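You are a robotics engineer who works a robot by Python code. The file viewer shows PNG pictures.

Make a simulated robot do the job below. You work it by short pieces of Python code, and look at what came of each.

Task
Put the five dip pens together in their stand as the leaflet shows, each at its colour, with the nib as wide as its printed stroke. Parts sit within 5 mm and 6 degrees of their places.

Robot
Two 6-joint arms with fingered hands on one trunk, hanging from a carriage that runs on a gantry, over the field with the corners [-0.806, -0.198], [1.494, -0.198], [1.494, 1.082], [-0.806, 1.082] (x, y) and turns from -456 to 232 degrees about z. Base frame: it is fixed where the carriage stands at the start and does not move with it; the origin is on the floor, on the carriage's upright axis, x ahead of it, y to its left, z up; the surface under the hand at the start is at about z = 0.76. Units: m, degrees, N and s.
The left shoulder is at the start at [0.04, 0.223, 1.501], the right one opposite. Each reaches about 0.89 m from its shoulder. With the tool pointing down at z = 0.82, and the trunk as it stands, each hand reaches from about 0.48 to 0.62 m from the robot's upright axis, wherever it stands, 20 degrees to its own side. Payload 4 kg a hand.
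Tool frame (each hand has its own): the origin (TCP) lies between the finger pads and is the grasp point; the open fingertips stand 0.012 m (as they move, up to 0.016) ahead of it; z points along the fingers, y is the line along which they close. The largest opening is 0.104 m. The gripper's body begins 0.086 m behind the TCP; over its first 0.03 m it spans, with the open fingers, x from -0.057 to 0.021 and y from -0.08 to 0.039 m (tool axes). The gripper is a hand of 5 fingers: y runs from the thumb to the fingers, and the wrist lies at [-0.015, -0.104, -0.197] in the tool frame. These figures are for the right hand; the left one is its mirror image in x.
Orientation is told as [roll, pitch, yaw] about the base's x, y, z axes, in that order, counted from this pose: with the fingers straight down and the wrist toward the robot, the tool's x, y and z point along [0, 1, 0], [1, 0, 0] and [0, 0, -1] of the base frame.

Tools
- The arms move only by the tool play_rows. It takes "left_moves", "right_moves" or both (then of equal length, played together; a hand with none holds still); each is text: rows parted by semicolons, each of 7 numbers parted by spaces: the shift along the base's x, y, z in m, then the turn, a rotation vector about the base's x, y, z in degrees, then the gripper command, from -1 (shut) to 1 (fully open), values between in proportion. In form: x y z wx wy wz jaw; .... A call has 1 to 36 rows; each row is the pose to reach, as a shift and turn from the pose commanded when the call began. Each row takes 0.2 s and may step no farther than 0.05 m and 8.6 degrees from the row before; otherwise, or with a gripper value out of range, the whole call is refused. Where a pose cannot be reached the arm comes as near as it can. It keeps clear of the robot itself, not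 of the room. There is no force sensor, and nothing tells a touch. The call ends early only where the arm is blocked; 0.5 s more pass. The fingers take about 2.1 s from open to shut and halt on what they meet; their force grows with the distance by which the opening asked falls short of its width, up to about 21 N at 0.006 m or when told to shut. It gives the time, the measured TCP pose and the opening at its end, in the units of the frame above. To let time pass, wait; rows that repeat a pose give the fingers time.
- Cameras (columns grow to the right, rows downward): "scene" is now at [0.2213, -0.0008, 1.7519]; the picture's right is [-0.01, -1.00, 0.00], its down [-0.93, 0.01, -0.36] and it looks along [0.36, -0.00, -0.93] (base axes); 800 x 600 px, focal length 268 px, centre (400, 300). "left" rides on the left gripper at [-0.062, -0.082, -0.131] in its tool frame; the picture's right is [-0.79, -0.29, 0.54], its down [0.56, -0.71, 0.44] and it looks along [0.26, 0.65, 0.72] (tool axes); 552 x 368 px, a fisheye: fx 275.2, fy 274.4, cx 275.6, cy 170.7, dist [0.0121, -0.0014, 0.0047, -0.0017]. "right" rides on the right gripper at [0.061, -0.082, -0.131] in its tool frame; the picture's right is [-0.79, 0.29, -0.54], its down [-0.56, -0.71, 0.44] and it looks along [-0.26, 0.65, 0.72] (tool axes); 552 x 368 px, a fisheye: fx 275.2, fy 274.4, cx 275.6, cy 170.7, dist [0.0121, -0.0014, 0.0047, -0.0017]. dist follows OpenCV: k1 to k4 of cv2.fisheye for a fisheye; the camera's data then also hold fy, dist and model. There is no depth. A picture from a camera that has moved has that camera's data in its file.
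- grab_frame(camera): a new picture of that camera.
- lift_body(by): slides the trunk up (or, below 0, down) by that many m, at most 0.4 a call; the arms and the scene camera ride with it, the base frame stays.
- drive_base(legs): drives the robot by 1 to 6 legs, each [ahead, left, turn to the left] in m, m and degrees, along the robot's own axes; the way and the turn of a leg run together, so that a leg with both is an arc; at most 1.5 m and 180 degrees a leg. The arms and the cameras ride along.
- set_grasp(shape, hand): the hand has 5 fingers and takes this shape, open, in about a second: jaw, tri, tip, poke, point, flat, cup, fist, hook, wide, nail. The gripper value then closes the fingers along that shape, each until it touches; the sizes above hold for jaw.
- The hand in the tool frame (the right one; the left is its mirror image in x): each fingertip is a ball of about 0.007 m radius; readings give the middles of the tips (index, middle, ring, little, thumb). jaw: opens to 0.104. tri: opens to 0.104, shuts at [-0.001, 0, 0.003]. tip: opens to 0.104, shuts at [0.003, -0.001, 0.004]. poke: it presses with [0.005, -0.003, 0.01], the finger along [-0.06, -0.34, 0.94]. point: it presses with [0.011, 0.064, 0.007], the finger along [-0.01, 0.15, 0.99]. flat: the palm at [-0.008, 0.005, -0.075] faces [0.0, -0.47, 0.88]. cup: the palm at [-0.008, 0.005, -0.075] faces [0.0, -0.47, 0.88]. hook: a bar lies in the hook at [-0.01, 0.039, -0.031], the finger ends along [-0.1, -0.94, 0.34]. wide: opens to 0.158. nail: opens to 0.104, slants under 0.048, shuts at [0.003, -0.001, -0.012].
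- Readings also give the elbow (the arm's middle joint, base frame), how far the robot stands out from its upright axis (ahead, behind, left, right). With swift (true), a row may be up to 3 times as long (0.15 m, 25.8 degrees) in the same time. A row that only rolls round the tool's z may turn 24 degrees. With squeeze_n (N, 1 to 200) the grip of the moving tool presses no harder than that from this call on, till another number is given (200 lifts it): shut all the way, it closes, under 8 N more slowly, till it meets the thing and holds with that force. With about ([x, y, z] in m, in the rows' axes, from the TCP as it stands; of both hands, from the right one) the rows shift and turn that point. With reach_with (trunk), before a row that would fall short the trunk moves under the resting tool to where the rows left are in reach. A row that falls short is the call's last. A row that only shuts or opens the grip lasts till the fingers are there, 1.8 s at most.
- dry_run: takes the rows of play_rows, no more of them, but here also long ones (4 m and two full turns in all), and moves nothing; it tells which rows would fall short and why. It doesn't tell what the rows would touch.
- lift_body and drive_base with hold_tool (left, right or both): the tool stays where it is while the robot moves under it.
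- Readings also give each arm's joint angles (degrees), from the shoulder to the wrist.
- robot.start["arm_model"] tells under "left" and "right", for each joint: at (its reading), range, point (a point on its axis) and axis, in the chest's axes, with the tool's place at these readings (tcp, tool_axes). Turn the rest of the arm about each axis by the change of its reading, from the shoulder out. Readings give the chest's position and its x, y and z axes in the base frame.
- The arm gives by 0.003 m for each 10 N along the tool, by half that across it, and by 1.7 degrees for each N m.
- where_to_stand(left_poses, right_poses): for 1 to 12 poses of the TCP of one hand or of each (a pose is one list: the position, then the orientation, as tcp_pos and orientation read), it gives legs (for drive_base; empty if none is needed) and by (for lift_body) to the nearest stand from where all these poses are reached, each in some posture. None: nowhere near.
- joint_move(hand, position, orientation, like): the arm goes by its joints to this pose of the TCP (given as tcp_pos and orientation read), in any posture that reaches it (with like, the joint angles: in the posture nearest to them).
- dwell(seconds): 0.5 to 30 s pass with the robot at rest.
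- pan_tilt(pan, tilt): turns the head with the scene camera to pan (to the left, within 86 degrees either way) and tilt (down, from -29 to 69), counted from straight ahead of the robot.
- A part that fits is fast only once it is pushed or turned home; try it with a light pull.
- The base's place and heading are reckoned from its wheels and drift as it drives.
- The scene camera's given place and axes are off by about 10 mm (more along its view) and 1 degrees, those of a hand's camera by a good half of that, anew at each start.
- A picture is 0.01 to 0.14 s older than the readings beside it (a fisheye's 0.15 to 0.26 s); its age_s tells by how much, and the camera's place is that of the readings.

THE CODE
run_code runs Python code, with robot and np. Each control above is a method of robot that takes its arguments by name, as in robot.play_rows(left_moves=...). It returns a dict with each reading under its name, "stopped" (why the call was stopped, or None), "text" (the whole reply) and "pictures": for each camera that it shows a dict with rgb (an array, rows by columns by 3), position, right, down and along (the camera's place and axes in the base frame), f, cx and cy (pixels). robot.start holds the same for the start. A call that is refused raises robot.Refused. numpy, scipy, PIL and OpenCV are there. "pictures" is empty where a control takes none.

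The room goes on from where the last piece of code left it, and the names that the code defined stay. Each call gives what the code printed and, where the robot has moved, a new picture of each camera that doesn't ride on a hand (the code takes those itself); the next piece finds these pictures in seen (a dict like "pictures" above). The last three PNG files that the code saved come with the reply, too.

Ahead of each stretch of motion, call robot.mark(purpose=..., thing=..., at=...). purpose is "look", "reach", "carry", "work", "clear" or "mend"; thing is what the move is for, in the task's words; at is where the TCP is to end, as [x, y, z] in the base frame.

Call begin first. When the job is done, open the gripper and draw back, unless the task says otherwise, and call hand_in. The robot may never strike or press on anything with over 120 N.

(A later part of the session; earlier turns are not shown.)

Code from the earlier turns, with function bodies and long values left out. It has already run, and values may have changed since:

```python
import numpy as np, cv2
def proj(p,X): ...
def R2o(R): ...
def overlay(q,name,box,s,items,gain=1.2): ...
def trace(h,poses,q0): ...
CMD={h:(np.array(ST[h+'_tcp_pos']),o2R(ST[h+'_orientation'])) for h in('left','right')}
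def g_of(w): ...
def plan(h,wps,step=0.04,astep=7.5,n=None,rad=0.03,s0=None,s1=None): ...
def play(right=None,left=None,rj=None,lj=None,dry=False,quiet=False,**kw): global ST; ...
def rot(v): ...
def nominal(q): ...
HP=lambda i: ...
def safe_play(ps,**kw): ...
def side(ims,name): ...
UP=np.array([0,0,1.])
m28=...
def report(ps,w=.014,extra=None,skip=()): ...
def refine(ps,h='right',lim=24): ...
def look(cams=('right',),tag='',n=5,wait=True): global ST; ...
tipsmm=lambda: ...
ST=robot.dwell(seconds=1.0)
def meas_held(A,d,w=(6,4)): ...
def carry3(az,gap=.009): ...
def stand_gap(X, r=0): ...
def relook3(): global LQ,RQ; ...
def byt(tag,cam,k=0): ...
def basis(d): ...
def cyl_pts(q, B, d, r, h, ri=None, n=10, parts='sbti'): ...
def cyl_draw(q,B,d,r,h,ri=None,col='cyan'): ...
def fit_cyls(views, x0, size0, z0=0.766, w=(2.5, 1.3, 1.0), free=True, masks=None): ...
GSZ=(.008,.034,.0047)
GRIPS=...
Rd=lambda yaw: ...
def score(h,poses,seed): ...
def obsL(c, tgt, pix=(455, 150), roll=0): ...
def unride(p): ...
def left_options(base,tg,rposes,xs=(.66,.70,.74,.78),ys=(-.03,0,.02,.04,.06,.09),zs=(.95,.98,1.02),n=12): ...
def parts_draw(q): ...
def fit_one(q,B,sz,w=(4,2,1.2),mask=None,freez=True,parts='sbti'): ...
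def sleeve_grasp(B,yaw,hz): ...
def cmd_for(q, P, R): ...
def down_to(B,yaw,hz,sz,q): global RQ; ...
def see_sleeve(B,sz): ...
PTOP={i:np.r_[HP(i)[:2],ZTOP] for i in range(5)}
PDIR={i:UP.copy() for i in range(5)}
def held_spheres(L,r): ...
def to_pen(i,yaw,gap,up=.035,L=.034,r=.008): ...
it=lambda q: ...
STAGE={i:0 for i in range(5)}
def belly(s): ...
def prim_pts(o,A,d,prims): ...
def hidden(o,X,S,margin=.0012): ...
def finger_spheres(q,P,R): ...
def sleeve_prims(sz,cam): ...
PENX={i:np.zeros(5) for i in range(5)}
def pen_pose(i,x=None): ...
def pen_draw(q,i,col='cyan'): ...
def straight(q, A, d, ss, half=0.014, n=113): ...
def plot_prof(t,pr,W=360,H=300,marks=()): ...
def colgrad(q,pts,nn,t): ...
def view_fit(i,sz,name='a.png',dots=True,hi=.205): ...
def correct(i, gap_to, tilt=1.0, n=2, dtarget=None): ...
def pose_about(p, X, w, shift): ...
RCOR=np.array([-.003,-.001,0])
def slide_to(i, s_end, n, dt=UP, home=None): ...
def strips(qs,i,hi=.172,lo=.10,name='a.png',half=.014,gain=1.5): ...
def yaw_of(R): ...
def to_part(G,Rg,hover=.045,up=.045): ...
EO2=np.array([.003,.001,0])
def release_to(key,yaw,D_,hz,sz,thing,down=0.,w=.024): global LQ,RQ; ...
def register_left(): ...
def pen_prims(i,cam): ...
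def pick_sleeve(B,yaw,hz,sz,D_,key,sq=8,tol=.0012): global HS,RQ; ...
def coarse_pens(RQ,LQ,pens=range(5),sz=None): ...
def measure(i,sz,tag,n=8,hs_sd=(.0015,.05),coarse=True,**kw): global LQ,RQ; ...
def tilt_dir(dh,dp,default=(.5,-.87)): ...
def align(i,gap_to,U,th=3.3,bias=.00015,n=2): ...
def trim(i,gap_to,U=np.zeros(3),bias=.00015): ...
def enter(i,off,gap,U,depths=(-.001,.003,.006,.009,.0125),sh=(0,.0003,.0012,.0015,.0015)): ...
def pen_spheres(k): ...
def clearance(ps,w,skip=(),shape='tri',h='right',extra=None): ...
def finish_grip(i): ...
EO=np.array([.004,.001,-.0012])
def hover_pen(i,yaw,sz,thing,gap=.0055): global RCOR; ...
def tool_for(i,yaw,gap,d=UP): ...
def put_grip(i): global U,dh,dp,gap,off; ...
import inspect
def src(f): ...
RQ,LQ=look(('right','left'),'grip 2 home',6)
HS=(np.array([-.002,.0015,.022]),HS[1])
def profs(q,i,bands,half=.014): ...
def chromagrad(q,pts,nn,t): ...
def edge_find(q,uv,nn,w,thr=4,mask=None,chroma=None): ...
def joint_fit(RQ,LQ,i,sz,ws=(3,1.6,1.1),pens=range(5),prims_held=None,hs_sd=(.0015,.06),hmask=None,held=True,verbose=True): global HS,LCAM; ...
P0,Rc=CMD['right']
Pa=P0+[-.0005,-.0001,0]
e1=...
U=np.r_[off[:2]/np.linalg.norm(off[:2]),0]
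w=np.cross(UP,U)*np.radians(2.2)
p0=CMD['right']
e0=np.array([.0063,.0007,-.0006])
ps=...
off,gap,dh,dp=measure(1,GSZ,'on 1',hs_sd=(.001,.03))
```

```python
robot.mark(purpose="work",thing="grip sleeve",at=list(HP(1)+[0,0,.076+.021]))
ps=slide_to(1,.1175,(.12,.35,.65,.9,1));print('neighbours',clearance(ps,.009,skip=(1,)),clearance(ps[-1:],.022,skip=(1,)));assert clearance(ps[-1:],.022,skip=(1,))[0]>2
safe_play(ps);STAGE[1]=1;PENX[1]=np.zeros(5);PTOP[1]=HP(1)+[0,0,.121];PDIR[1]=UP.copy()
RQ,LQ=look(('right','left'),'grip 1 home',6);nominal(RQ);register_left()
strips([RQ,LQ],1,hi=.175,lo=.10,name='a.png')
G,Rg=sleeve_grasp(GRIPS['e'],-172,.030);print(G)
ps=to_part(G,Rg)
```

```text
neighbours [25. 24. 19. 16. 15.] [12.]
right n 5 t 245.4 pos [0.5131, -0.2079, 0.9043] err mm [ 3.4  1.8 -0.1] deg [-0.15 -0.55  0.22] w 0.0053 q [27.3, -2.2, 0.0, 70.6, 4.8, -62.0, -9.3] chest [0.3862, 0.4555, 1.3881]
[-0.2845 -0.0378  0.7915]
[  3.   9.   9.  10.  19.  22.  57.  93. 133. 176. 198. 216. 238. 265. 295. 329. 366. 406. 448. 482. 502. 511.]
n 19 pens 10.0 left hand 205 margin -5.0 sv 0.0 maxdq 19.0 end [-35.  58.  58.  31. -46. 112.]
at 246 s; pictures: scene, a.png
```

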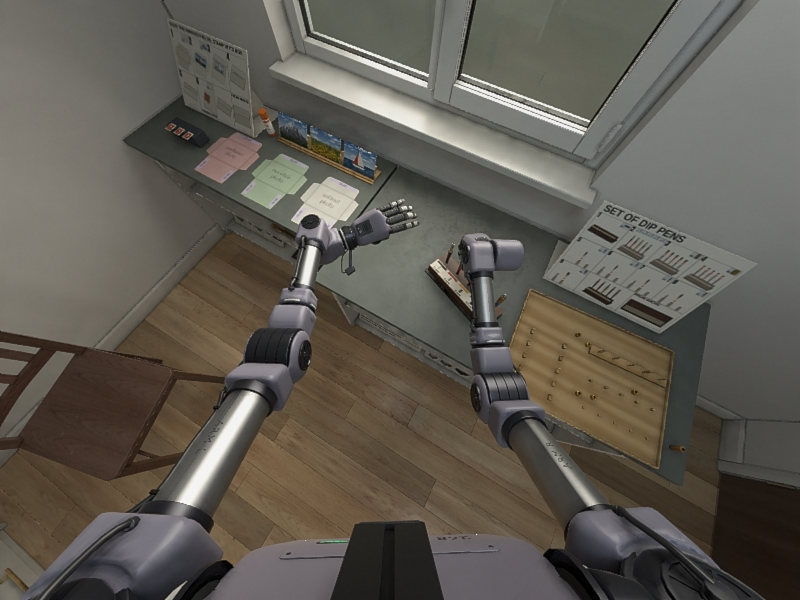

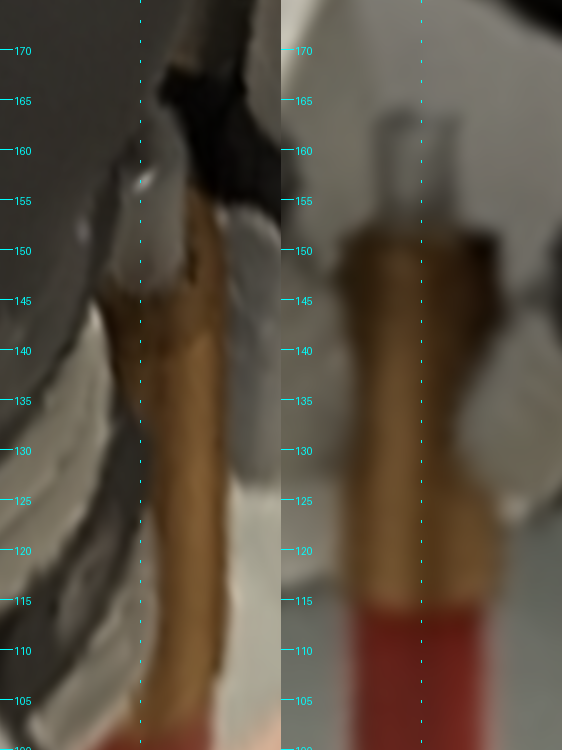

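```python
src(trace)
T=trace('right',ps,ST['right_joint angles'])
for (P,R),t in zip(ps,T): print(P.round(3),round(yaw_of(R)),t.round(1))
for yaw in(-150,-160,-172,-180,-190):
    G,Rg=sleeve_grasp(GRIPS['e'],yaw,.030);t=trace('right',[(G+[0,0,.045],Rg),(G,Rg)],list(T[-1,:2])+[0]+list(T[-1,2:6]));print(yaw,t.round(1))
```

```text
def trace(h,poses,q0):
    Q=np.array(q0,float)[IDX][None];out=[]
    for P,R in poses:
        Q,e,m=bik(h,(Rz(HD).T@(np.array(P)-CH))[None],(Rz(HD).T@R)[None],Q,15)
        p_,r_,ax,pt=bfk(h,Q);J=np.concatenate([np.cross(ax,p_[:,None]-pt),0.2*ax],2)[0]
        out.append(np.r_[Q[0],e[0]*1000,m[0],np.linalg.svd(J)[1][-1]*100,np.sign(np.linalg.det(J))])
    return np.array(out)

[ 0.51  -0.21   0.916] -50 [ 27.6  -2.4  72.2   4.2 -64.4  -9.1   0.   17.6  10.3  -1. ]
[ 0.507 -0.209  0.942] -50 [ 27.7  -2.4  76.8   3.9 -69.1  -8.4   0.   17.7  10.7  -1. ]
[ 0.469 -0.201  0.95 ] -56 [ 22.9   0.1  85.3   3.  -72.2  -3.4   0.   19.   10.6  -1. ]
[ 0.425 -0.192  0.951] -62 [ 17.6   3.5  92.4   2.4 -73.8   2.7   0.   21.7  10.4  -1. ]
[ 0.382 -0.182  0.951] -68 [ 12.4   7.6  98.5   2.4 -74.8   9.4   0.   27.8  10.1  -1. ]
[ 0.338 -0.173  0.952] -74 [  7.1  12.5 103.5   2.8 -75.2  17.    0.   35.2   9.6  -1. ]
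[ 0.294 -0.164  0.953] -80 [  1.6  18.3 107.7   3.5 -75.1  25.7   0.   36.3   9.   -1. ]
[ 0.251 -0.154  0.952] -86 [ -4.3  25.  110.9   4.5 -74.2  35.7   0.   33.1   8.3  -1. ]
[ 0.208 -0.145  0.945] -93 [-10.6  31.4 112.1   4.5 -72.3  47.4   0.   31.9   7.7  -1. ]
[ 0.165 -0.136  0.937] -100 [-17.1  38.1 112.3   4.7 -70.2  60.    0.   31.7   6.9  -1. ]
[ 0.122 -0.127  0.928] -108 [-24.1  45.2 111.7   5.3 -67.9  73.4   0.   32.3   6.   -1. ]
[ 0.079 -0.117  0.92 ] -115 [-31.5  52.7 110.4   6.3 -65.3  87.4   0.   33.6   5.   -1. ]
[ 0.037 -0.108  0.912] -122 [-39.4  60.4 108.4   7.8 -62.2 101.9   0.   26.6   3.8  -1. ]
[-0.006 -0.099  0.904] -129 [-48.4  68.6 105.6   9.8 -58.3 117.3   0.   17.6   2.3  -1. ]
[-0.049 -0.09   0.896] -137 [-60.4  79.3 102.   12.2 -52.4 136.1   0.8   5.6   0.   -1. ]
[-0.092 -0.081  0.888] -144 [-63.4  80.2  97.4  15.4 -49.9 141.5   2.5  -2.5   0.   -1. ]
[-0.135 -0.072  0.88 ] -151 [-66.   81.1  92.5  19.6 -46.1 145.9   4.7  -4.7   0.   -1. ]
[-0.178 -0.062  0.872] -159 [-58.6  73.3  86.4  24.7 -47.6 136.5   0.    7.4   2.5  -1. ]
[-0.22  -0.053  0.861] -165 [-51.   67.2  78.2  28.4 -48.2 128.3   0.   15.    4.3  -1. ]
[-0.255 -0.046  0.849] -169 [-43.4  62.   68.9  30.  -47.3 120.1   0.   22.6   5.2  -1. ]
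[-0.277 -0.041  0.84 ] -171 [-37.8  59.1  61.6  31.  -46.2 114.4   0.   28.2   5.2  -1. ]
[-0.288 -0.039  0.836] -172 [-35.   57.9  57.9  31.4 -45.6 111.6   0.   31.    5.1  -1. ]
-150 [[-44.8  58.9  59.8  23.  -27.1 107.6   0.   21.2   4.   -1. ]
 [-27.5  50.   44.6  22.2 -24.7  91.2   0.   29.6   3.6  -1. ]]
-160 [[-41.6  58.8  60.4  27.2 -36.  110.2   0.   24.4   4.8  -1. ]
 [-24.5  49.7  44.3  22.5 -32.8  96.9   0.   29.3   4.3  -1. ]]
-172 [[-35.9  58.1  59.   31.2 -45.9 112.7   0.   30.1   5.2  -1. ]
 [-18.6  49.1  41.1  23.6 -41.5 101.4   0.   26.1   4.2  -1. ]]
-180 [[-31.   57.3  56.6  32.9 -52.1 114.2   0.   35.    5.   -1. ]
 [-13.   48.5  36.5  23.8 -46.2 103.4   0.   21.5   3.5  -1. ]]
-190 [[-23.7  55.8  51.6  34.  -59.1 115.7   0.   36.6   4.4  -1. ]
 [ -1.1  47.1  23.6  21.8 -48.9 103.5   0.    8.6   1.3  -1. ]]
at 246 s; pictures: none, as the robot has not moved
```

```python
def to_part(G,Rg,hover=.045,up=.045,via=None):
    P0,R0_=CMD['right'];Pe=G+[0,0,hover]-EO2;y0,y1=yaw_of(R0_),yaw_of(Rg);Ry=lambda t:Rd(y0+(y1-y0)*t)
    w1=P0+[0,0,up];w3=P0+(Pe-P0)*.32;w3[0]=min(w3[0],.30);t3=np.clip((w3[0]-P0[0])/(Pe[0]-P0[0]),.1,.7);w3[1]=P0[1]+(Pe[1]-P0[1])*t3;w3[2]=w1[2]+.004
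    w2=w3+(Pe-w3)*.85;w2[2]=Pe[2]+.03;W=[(w1,R0_),(w3,Ry(t3*.9)),(w2,Ry(.93)),(Pe,Rg)]
    if via: W=[(w1,R0_)]+[(np.array(v[:3]),Rd(v[3])) for v in via]+[(Pe,Rg)]
    ps=refine(plan('right',W,rad=.025 if via is None else .05,step=.045,s0=.25,s1=.25))
    print(clearance(ps,.026));report(ps[3:],.026);return ps
def release_to(key,yaw,D_,hz,sz,thing,down=0.,w=.024,dry=False,**kw):
    global RQ,LQ
    G,Rg=sleeve_grasp(D_[key],yaw,hz);ps=to_part(G,Rg,**kw)
    if dry: return play(ps,dry=True) and None
    P0,Rc=CMD['right'];P0=P0-[0,0,down];robot.mark(purpose="clear",thing=thing,at=list(P0+[0,0,.045]))
    play([(P0,Rc)]*(2 if down else 1),rj=([-1] if down else [])+[g_of(w)],quiet=True)
    ps=to_part(G,Rg,**kw);robot.mark(purpose="reach",thing="grip sleeve" if D_ is GRIPS else "ferrule",at=list(G))
    safe_play(ps,rj=[g_of(w)]*4+[g_of(.026 if D_ is GRIPS else .023)]*(len(ps)-4))
    RQ,LQ=look(('right','left'),'above part',6);nominal(RQ)
    B,n_,r_=fit_one(RQ,D_[key],sz,mask=m28,freez=False,w=(4,2,1.2));print('part moved by mm',((B-D_[key])*1000).round(1),n_,r_);c=proj(RQ,B)[0].astype(int)
    register_left()
    side([overlay(RQ,None,(c[0]-70,c[1]-70,c[0]+90,c[1]+60),4.6,cyl_draw(RQ,B,UP,*sz),1.4),overlay(LQ,None,(380,25,540,245),2.75,sum([pen_draw(LQ,i) for i in range(5)],[]),1.4)],'a.png');return B
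via=[(.28,-.20,.96,-80),(.02,-.20,.93,-118),(-.17,-.125,.89,-152),(-.275,-.05,.865,-170)]
release_to('e',-172,GRIPS,.030,GSZ,"grip sleeve",w=.022,dry=True,via=via,up=.052)
```

```text
[  3.   8.  14.  22.  37.  41.  69. 104. 142. 179. 195. 217. 243. 269. 297. 328. 361. 397. 432. 468. 498. 509. 511.]
n 20 pens 22.0 left hand 206 margin 19.0 sv 3.5 maxdq 11.0 end [-35.  58.  58.  31. -46. 112.]
every row is in reach
right fingertips at the last pose, as now bent (base frame): [[-0.293, -0.045, 0.832], [-0.294, -0.029, 0.832], [-0.282, -0.01, 0.901], [-0.281, 0.006, 0.907], [-0.272, -0.036, 0.833]]
at 246 s; pictures: scene
```

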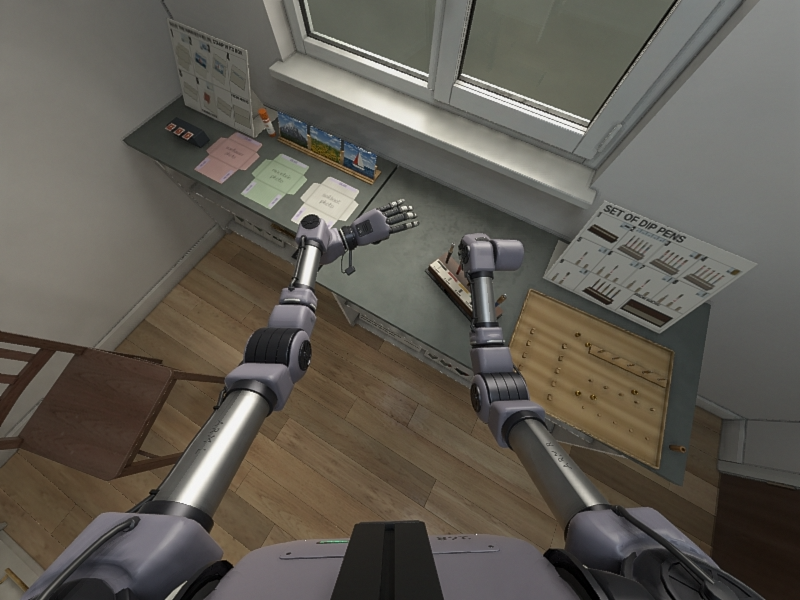

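```python
Bn=release_to('e',-172,GRIPS,.030,GSZ,"grip sleeve",w=.022,via=via,up=.052)
overlay(RQ,'b.png',(0,0,552,368),2,[],1.3)
```

```text
[  3.   8.  14.  22.  37.  41.  69. 104. 142. 179. 195. 217. 243. 269. 297. 328. 361. 397. 432. 468. 498. 509. 511.]
n 20 pens 22.0 left hand 206 margin 19.0 sv 3.5 maxdq 11.0 end [-35.  58.  58.  31. -46. 112.]
[  3.   8.  14.  22.  37.  41.  69. 104. 142. 179. 195. 217. 243. 269. 297. 328. 361. 397. 432. 468. 498. 509. 511.]
n 20 pens 22.0 left hand 206 margin 19.0 sv 3.5 maxdq 11.0 end [-35.  58.  58.  31. -46. 112.]
right n 23 t 252.5 pos [-0.2814, -0.0366, 0.8366] err mm [6.1 2.2 0.1] deg [-0.01  0.1   0.4 ] w 0.0246 q [-36.5, 58.1, 0.0, 59.2, 30.8, -45.5, 113.2] chest [0.3862, 0.4556, 1.3881]
part moved by mm [-3.8 -1.  -0. ] 52 0.53
at 253 s; pictures: scene, a.png, b.png
```

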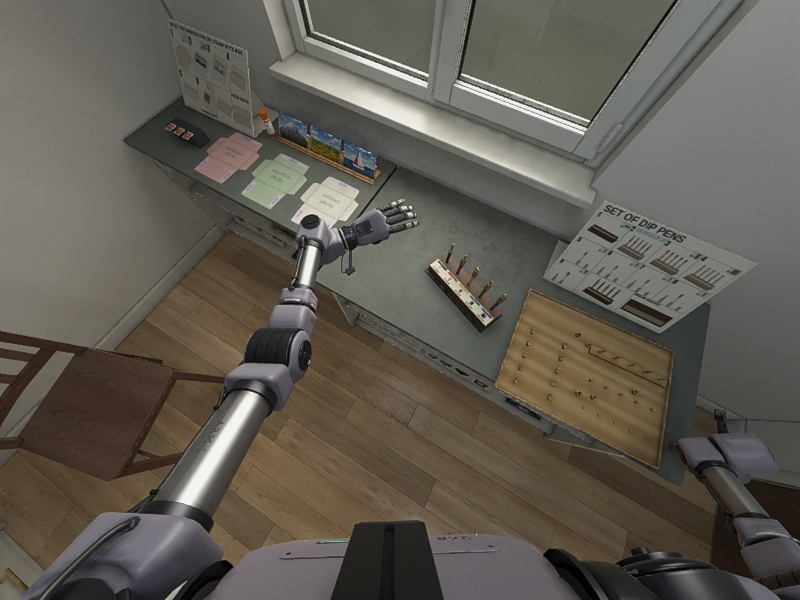

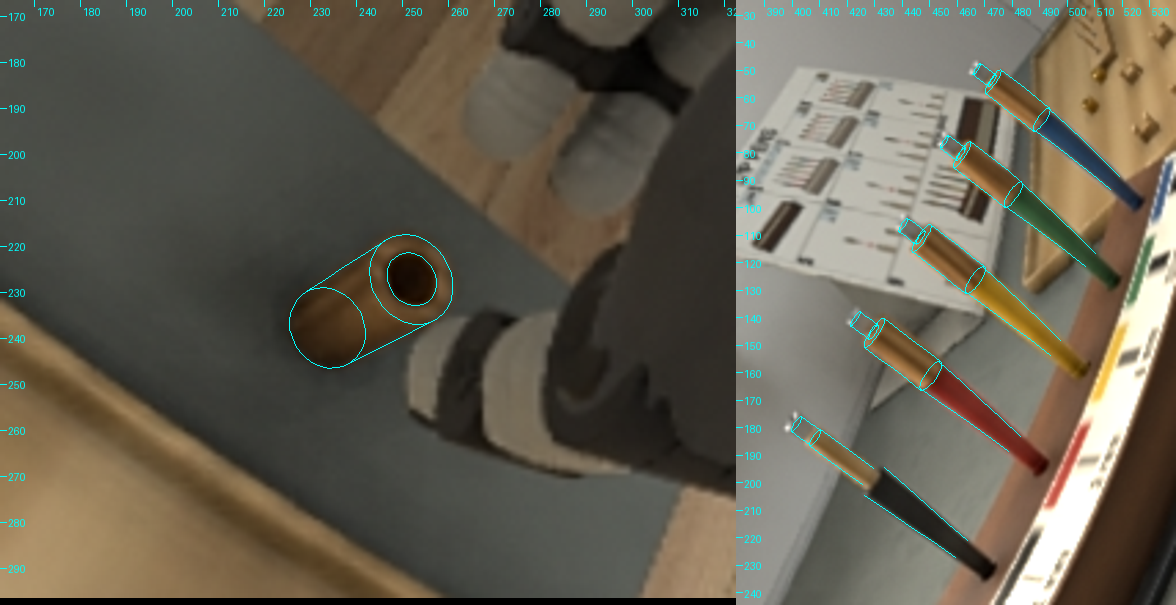

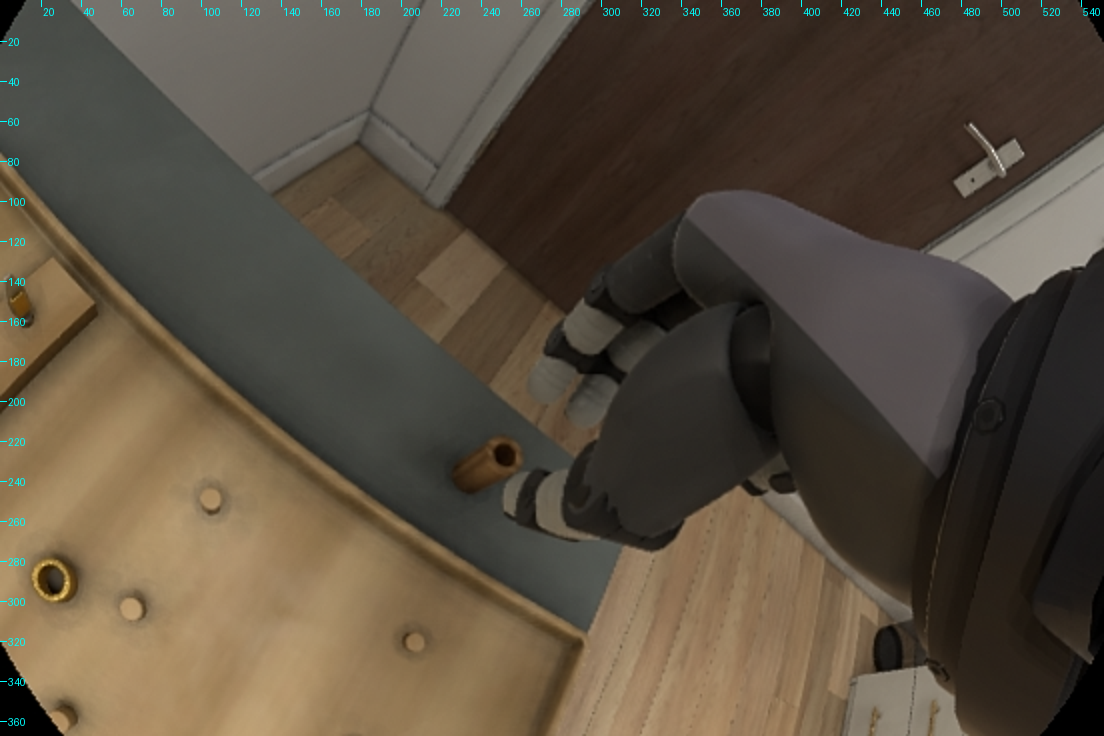

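```python
pick_sleeve(Bn,-172,.030,GSZ,GRIPS,'e');print(HS)
```

```text
right n 4 t 254.5 pos [-0.2888, -0.0375, 0.7921] err mm [ 5.3  2.1 -0.2] deg [-0.15  0.38  0.4 ] w 0.0246 q [-17.3, 49.1, 0.0, 38.4, 23.9, -40.2, 99.9] chest [0.3861, 0.4555, 1.3881]
sleeve in tool mm [-0.9  1.   0. ] 33 0.49 height 30.9 [[7.3, 19.4, 4.5], [-9.7, 20.1, 3.7], [0.3, -21.2, 3.0]]
closed 0.0083 [[6.3, 10.6, 3.8], [-10.4, 13.5, 4.5], [-0.2, -9.4, 2.1]]
(array([-0.0009,  0.0009,  0.0309]), array([-0.    ,  0.0035, -0.9999]))
at 256 s; pictures: scene, a.png, c.png
```

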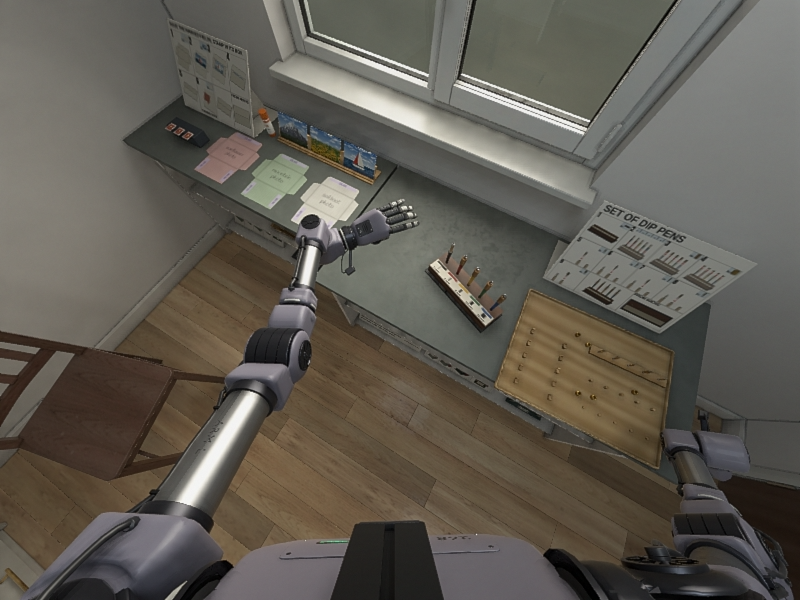

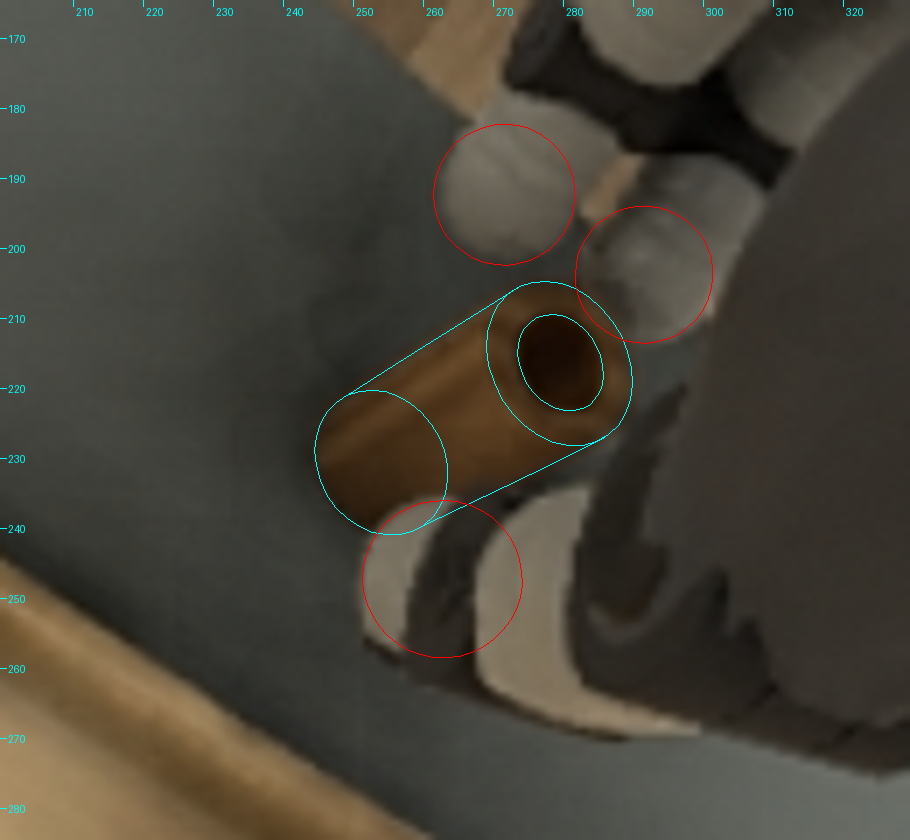

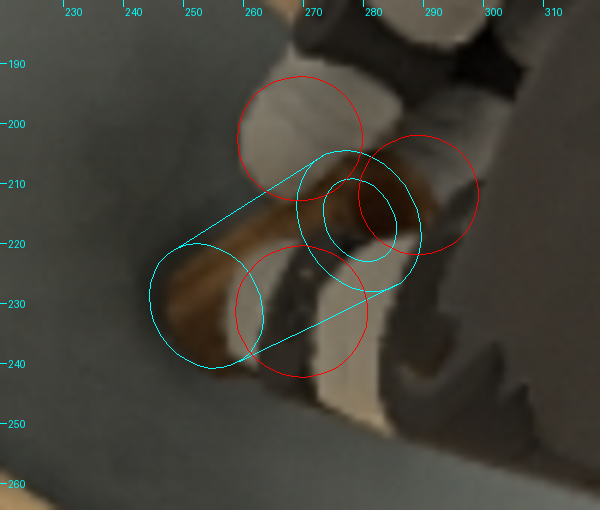

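```python
HS=(np.array([-.0025,.001,.0305]),np.array([-.015,.035,-.9993]))
def to_pen(i,yaw,gap,up=.035,L=.034,r=.008,via=None):
    P0,R0_=CMD['right'];Pe,Re=tool_for(i,yaw,gap);Pe=Pe-EO;y0=R2o(R0_)[2];y0=y0-360 if y0>20 else y0
    Ry=lambda t:Rd(y0+(yaw-y0)*t)
    w1=P0+[0,0,up];w2=P0+(Pe-P0)*.3;w2[2]=.91;w3=P0+(Pe-P0)*.68;w3[2]=Pe[2]+.012;w3[0]=min(w3[0],.30);t3=np.clip((w3[0]-P0[0])/(Pe[0]-P0[0]),.3,.9);w3[1]=P0[1]+(Pe[1]-P0[1])*t3;w2[:2]=P0[:2]+(w3-P0)[:2]*.4
    W=[(w1,R0_),(w2,Ry(t3*.45)),(w3,Ry(min(.9,t3*1.1))),(Pe+[0,0,.016],Re),(Pe,Re)]
    if via: W=[(w1,R0_)]+[(np.array(v[:3]),Rd(v[3])) for v in via]+W[-2:]
    ps=refine(plan('right',W,rad=.03,step=.045,s0=.3,s1=.2))
    print(clearance(ps,.012,extra=held_spheres(L,r)));report(ps,.012,extra=held_spheres(L,r));return ps
def hover_pen(i,yaw,sz,thing,gap=.0055,via=None):
    global RCOR
    ps=to_pen(i,yaw,gap,L=sz[1],r=sz[0],via=via);assert clearance(ps[:-2],.012,extra=held_spheres(sz[1],sz[0])).min()>8
    robot.mark(purpose="carry",thing=thing,at=list(ps[-1][0]));safe_play(ps)
    RCOR=np.array([-.001,-.0003,-.0004]);r=measure(i,sz,'over %d'%i);view_fit(i,sz);return r
via=[(-.255,-.07,.865,-166),(-.16,-.135,.90,-148),(.02,-.20,.94,-116),(.29,-.21,.978,-72)]
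TILT=3.6
for yaw in(-25,-35,-45,-55): print(yaw);ps=to_pen(0,yaw,.0055,via=via)
```

```text
-25
[512. 510. 487. 454. 421. 389. 356. 325. 296. 270. 246. 223. 205. 181. 145. 111.  82.  65.  54.  46.  34.  23.  27.  11.   3.]
n 25 pens 3.0 left hand 83 margin 20.0 sv 2.4 maxdq 12.0 end [ 42.  -2.  60.  19. -72. -35.]
-35
[512. 509. 485. 450. 416. 383. 349. 317. 288. 262. 237. 215. 199. 163. 127.  93.  69.  60.  49.  34.  24.  28.  12.   3.]
n 24 pens 3.0 left hand 88 margin 20.0 sv 2.4 maxdq 12.0 end [ 39.  -3.  63.  12. -69. -24.]
-45
[512. 509. 485. 450. 416. 383. 348. 317. 287. 262. 237. 215. 198. 163. 126.  93.  69.  59.  49.  34.  24.  28.  12.   3.]
n 24 pens 3.0 left hand 92 margin 18.0 sv 2.4 maxdq 12.0 end [ 38.  -5.  64.   4. -67. -13.]
-55
[512. 509. 485. 450. 416. 383. 348. 316. 287. 262. 237. 215. 198. 163. 126.  93.  69.  59.  49.  34.  24.  28.  12.   3.]
n 24 pens 3.0 left hand 84 margin 15.0 sv 2.4 maxdq 12.0 end [ 37.  -7.  64.  -5. -65.  -1.]
at 256 s; pictures: none, as the robot has not moved
```

```python
via=[(-.26,-.065,.86,-168),(-.17,-.14,.885,-153),(.02,-.21,.93,-118),(.29,-.21,.978,-68)]
off,gap,dh,dp=hover_pen(0,-25,GSZ,"grip sleeve",gap=.006,via=via)
profs(LQ,0,[(.128,.14),(.141,.150),(.169,.174)]).save('b.png')
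```

```text
[512. 509. 485. 451. 417. 384. 348. 316. 287. 260. 237. 217. 202. 187. 153. 121.  91.  69.  58.  50.  34.  24.  28.  12.   4.]
n 25 pens 4.0 left hand 83 margin 21.0 sv 4.2 maxdq 12.0 end [ 42.  -2.  60.  19. -72. -35.]
right n 25 t 261.9 pos [0.5677, -0.2303, 0.9642] err mm [ 5.6  0.2 -1. ] deg [-0.07  0.01  0.3 ] w 0.0074 q [42.2, -1.6, 0.0, 59.1, 19.2, -71.5, -34.8] chest [0.3861, 0.4555, 1.3881]
  offset mm [-0.4  -3.14] gap 6.5 tilt part [ 2.9 -4. ] pen [-0.   0.3] | in hand [-4.5  1.3 32.4] [-1.8  3.8] | cam [-2.4 -1.   2. ] n [('r', 0, 60), ('r', 'h', 20), ('l', 0, 68), ('l', 'h', 32)] res 0.78
  pens {0: [-0.0, 0.3], 1: [0.2, 0.5], 2: [-0.6, -0.2]}
at 262 s; pictures: scene, a.png, b.png
```

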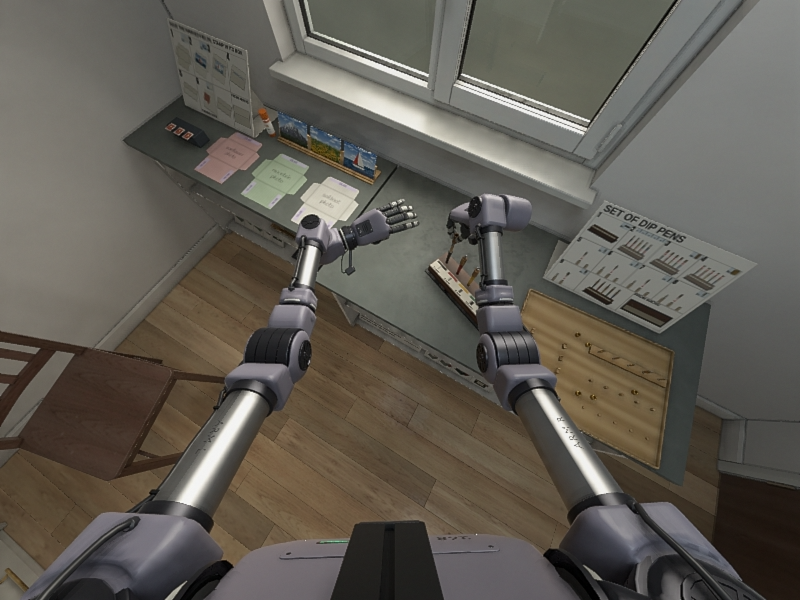

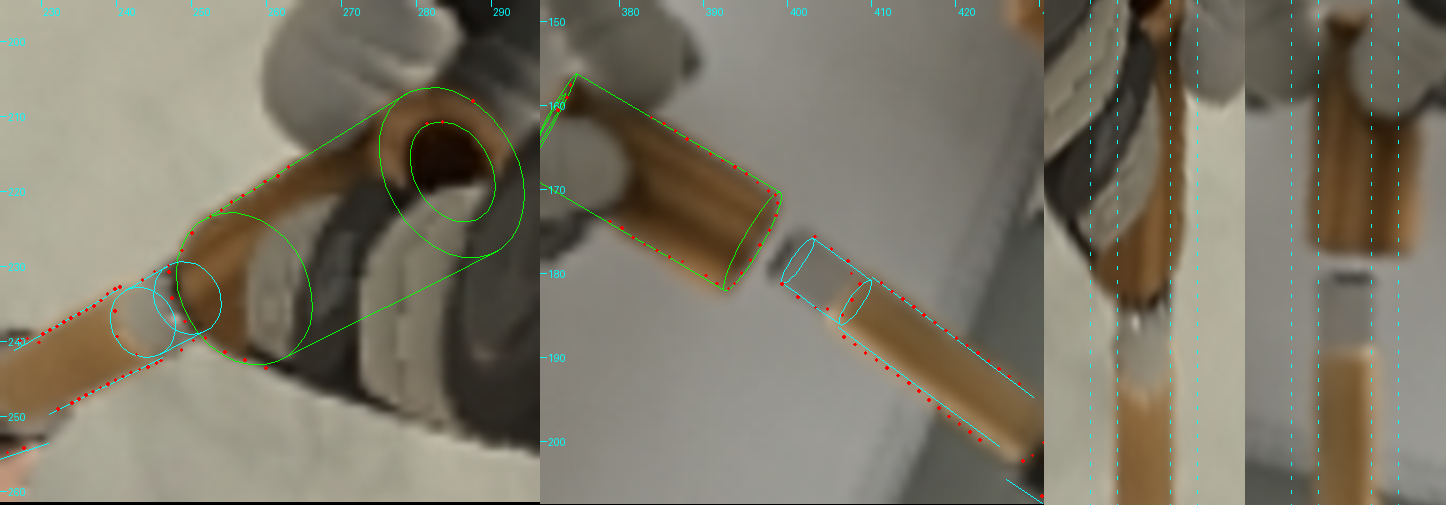

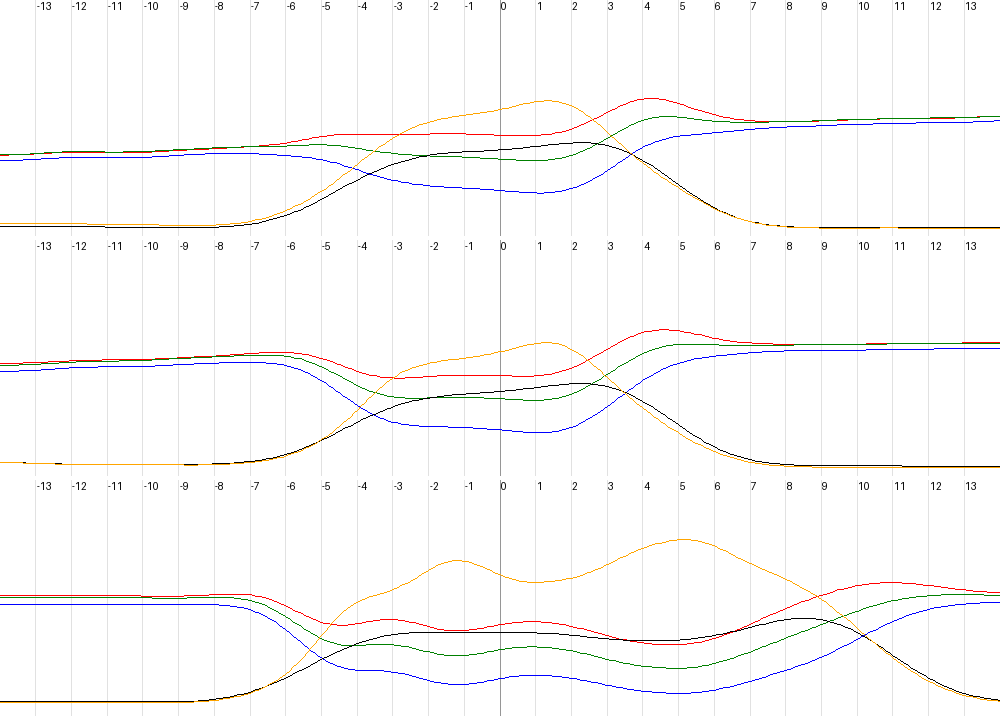

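```python
_s=inspect.getsource(joint_fit).replace("chroma=(s_>.12)&(s_<.152) if(k!='h' and cam=='left' and STAGE[k]==0) else None","chroma=use_chroma(cam,k,s_,Tt@d>.99)")
JF_SRC=_s;exec(_s,globals())
def use_chroma(cam,k,s,sidept):
    if cam!='left': return None
    return sidept if k=='h' else sidept&(s>.118)&(s<(.152 if STAGE[k]<2 else .162))
off,gap,dh,dp=measure(0,GSZ,None);view_fit(0,GSZ);print(tipsmm())
```

```text
offset mm [ 0.02 -3.92] gap 6.1 tilt part [ 2.7 -2.9] pen [0.2 0.5] | in hand [-4.8  1.6 32.2] [-1.1  3. ] | cam [-1.4 -0.4  1.5] n [('r', 0, 60), ('r', 'h', 20), ('l', 0, 68), ('l', 'h', 33)] res 0.66
  pens {0: [0.2, 0.5], 1: [0.4, 0.8], 2: [-0.4, -0.3]}
[[5.1, 8.6, 4.6], [-10.0, 13.5, 3.9], [-1.6, -9.8, 3.4]]
at 262 s; pictures: a.png
```

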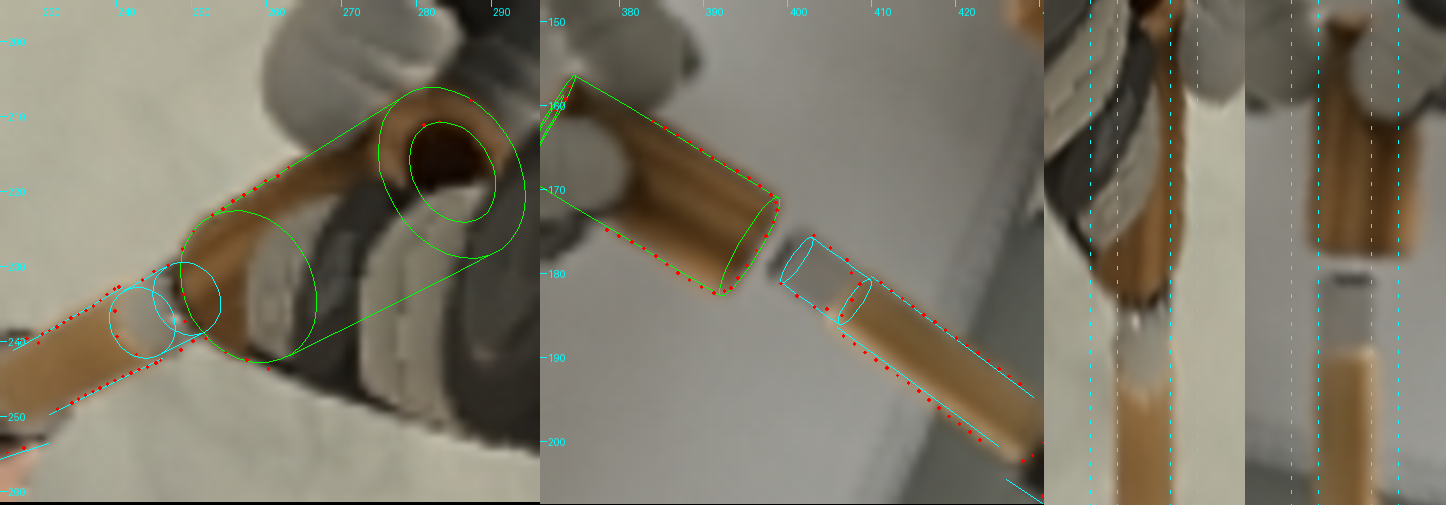

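```python
U=tilt_dir(dh,dp);print(U)
safe_play(trim(0,.0036,U));off,gap,dh,dp=measure(0,GSZ,'over 0',hs_sd=(.0006,.02));view_fit(0,GSZ)
profs(LQ,0,[(.128,.14),(.141,.150),(.166,.171)]).save('b.png')
```

```text
[ 0.5999 -0.8001 -0.    ]
right n 1 t 263.0 pos [0.5685, -0.2267, 0.9617] err mm [ 6.4  0.  -1. ] deg [-0.11 -0.09  0.2 ] w 0.0074 q [41.1, -1.8, 0.0, 60.5, 18.9, -71.7, -34.5] chest [0.3861, 0.4556, 1.3881]
  offset mm [-0.35  0.61] gap 3.7 tilt part [ 2.9 -2.7] pen [0.4 0.5] | in hand [-4.7  1.5 32. ] [-0.7  2.8] | cam [-2.4  0.7  1.4] n [('r', 0, 55), ('r', 'h', 20), ('l', 0, 65), ('l', 'h', 30)] res 0.66
  pens {0: [0.4, 0.5], 1: [0.5, 0.9], 2: [0.3, 0.2]}
at 263 s; pictures: scene, a.png, b.png
```

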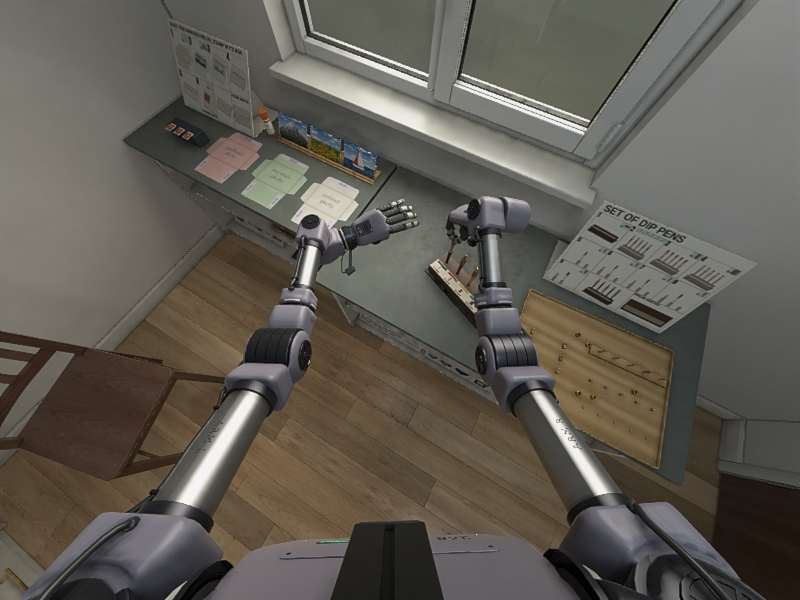

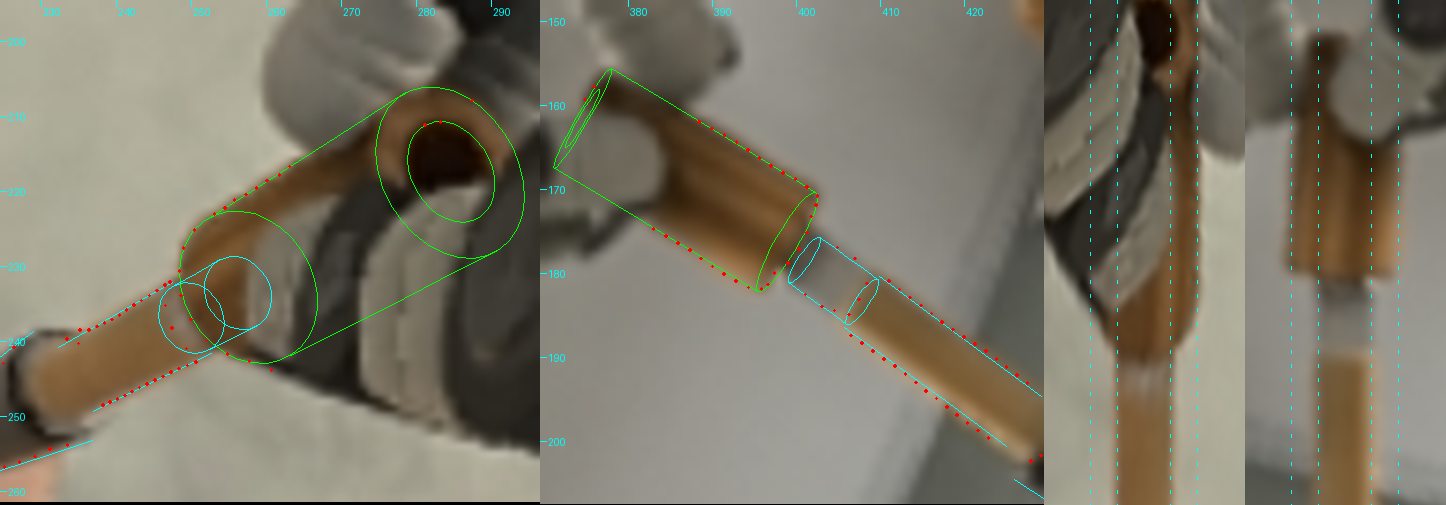

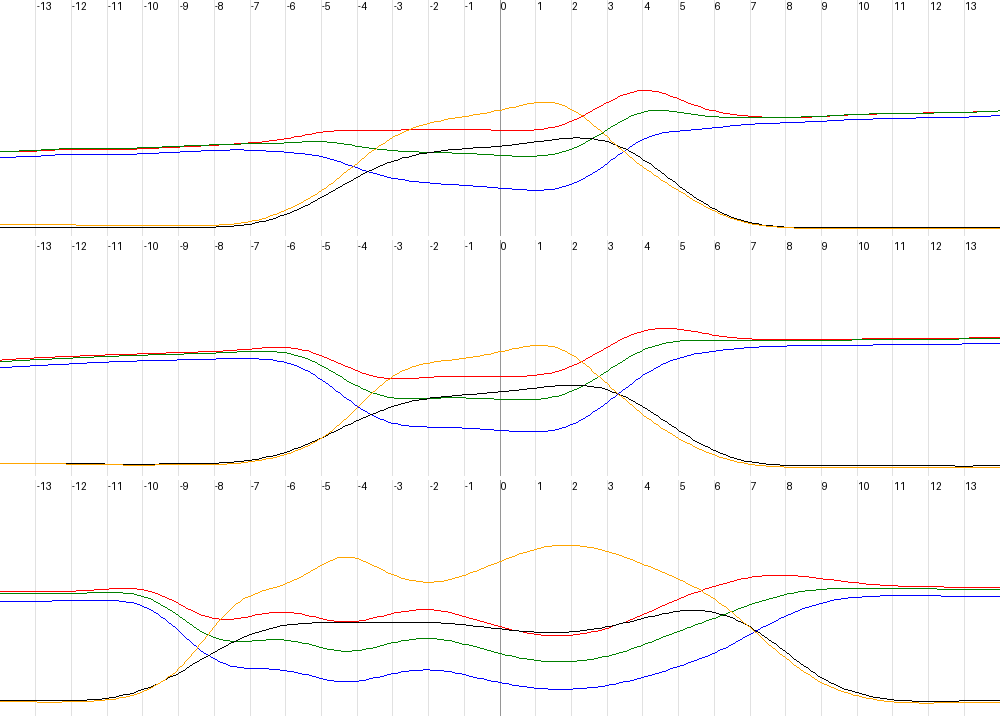

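```python
robot.mark(purpose="work",thing="grip sleeve",at=list(np.array(ST['right_tcp_pos'])-[0,0,.016]))
P0,Rc=CMD['right'];e0=np.array(ST['right_tcp_pos'])-P0;Pa=P0+np.r_[(U*.0002-off)[:2],0]
safe_play([(Pa-[0,0,.0008],Rc),(Pa-[0,0,.0052],Rc)],quiet=True);e1=np.array(ST['right_tcp_pos'])-CMD['right'][0];print('lag',((e1-e0)*1000).round(1))
if (e1-e0)[2]<.0012:
    safe_play([(Pa-[0,0,z]+U*s,Rc) for z,s in((.009,.001),(.0125,.0013),(.0165,.0013))],quiet=True);e1=np.array(ST['right_tcp_pos'])-CMD['right'][0];print('lag',((e1-e0)*1000).round(1))
off,gap,dh,dp=measure(0,GSZ,'on 0',hs_sd=(.001,.03));view_fit(0,GSZ,hi=.19)
```

```text
lag [-0.6  1.7 -0.2]
lag [-0.   2.5 -0.9]
  offset mm [0.08 0.08] gap -13.6 tilt part [ 2.  -2.4] pen [ 0.7 -0.6] | in hand [-5.   2.1 32.1] [-1.   2.2] | cam [-2.1 -2.2  1.7] n [('r', 0, 36), ('r', 'h', 18), ('l', 0, 49), ('l', 'h', 32)] res 0.63
  pens {0: [0.7, -0.6], 1: [0.4, 0.6]}
at 266 s; pictures: scene, a.png
```

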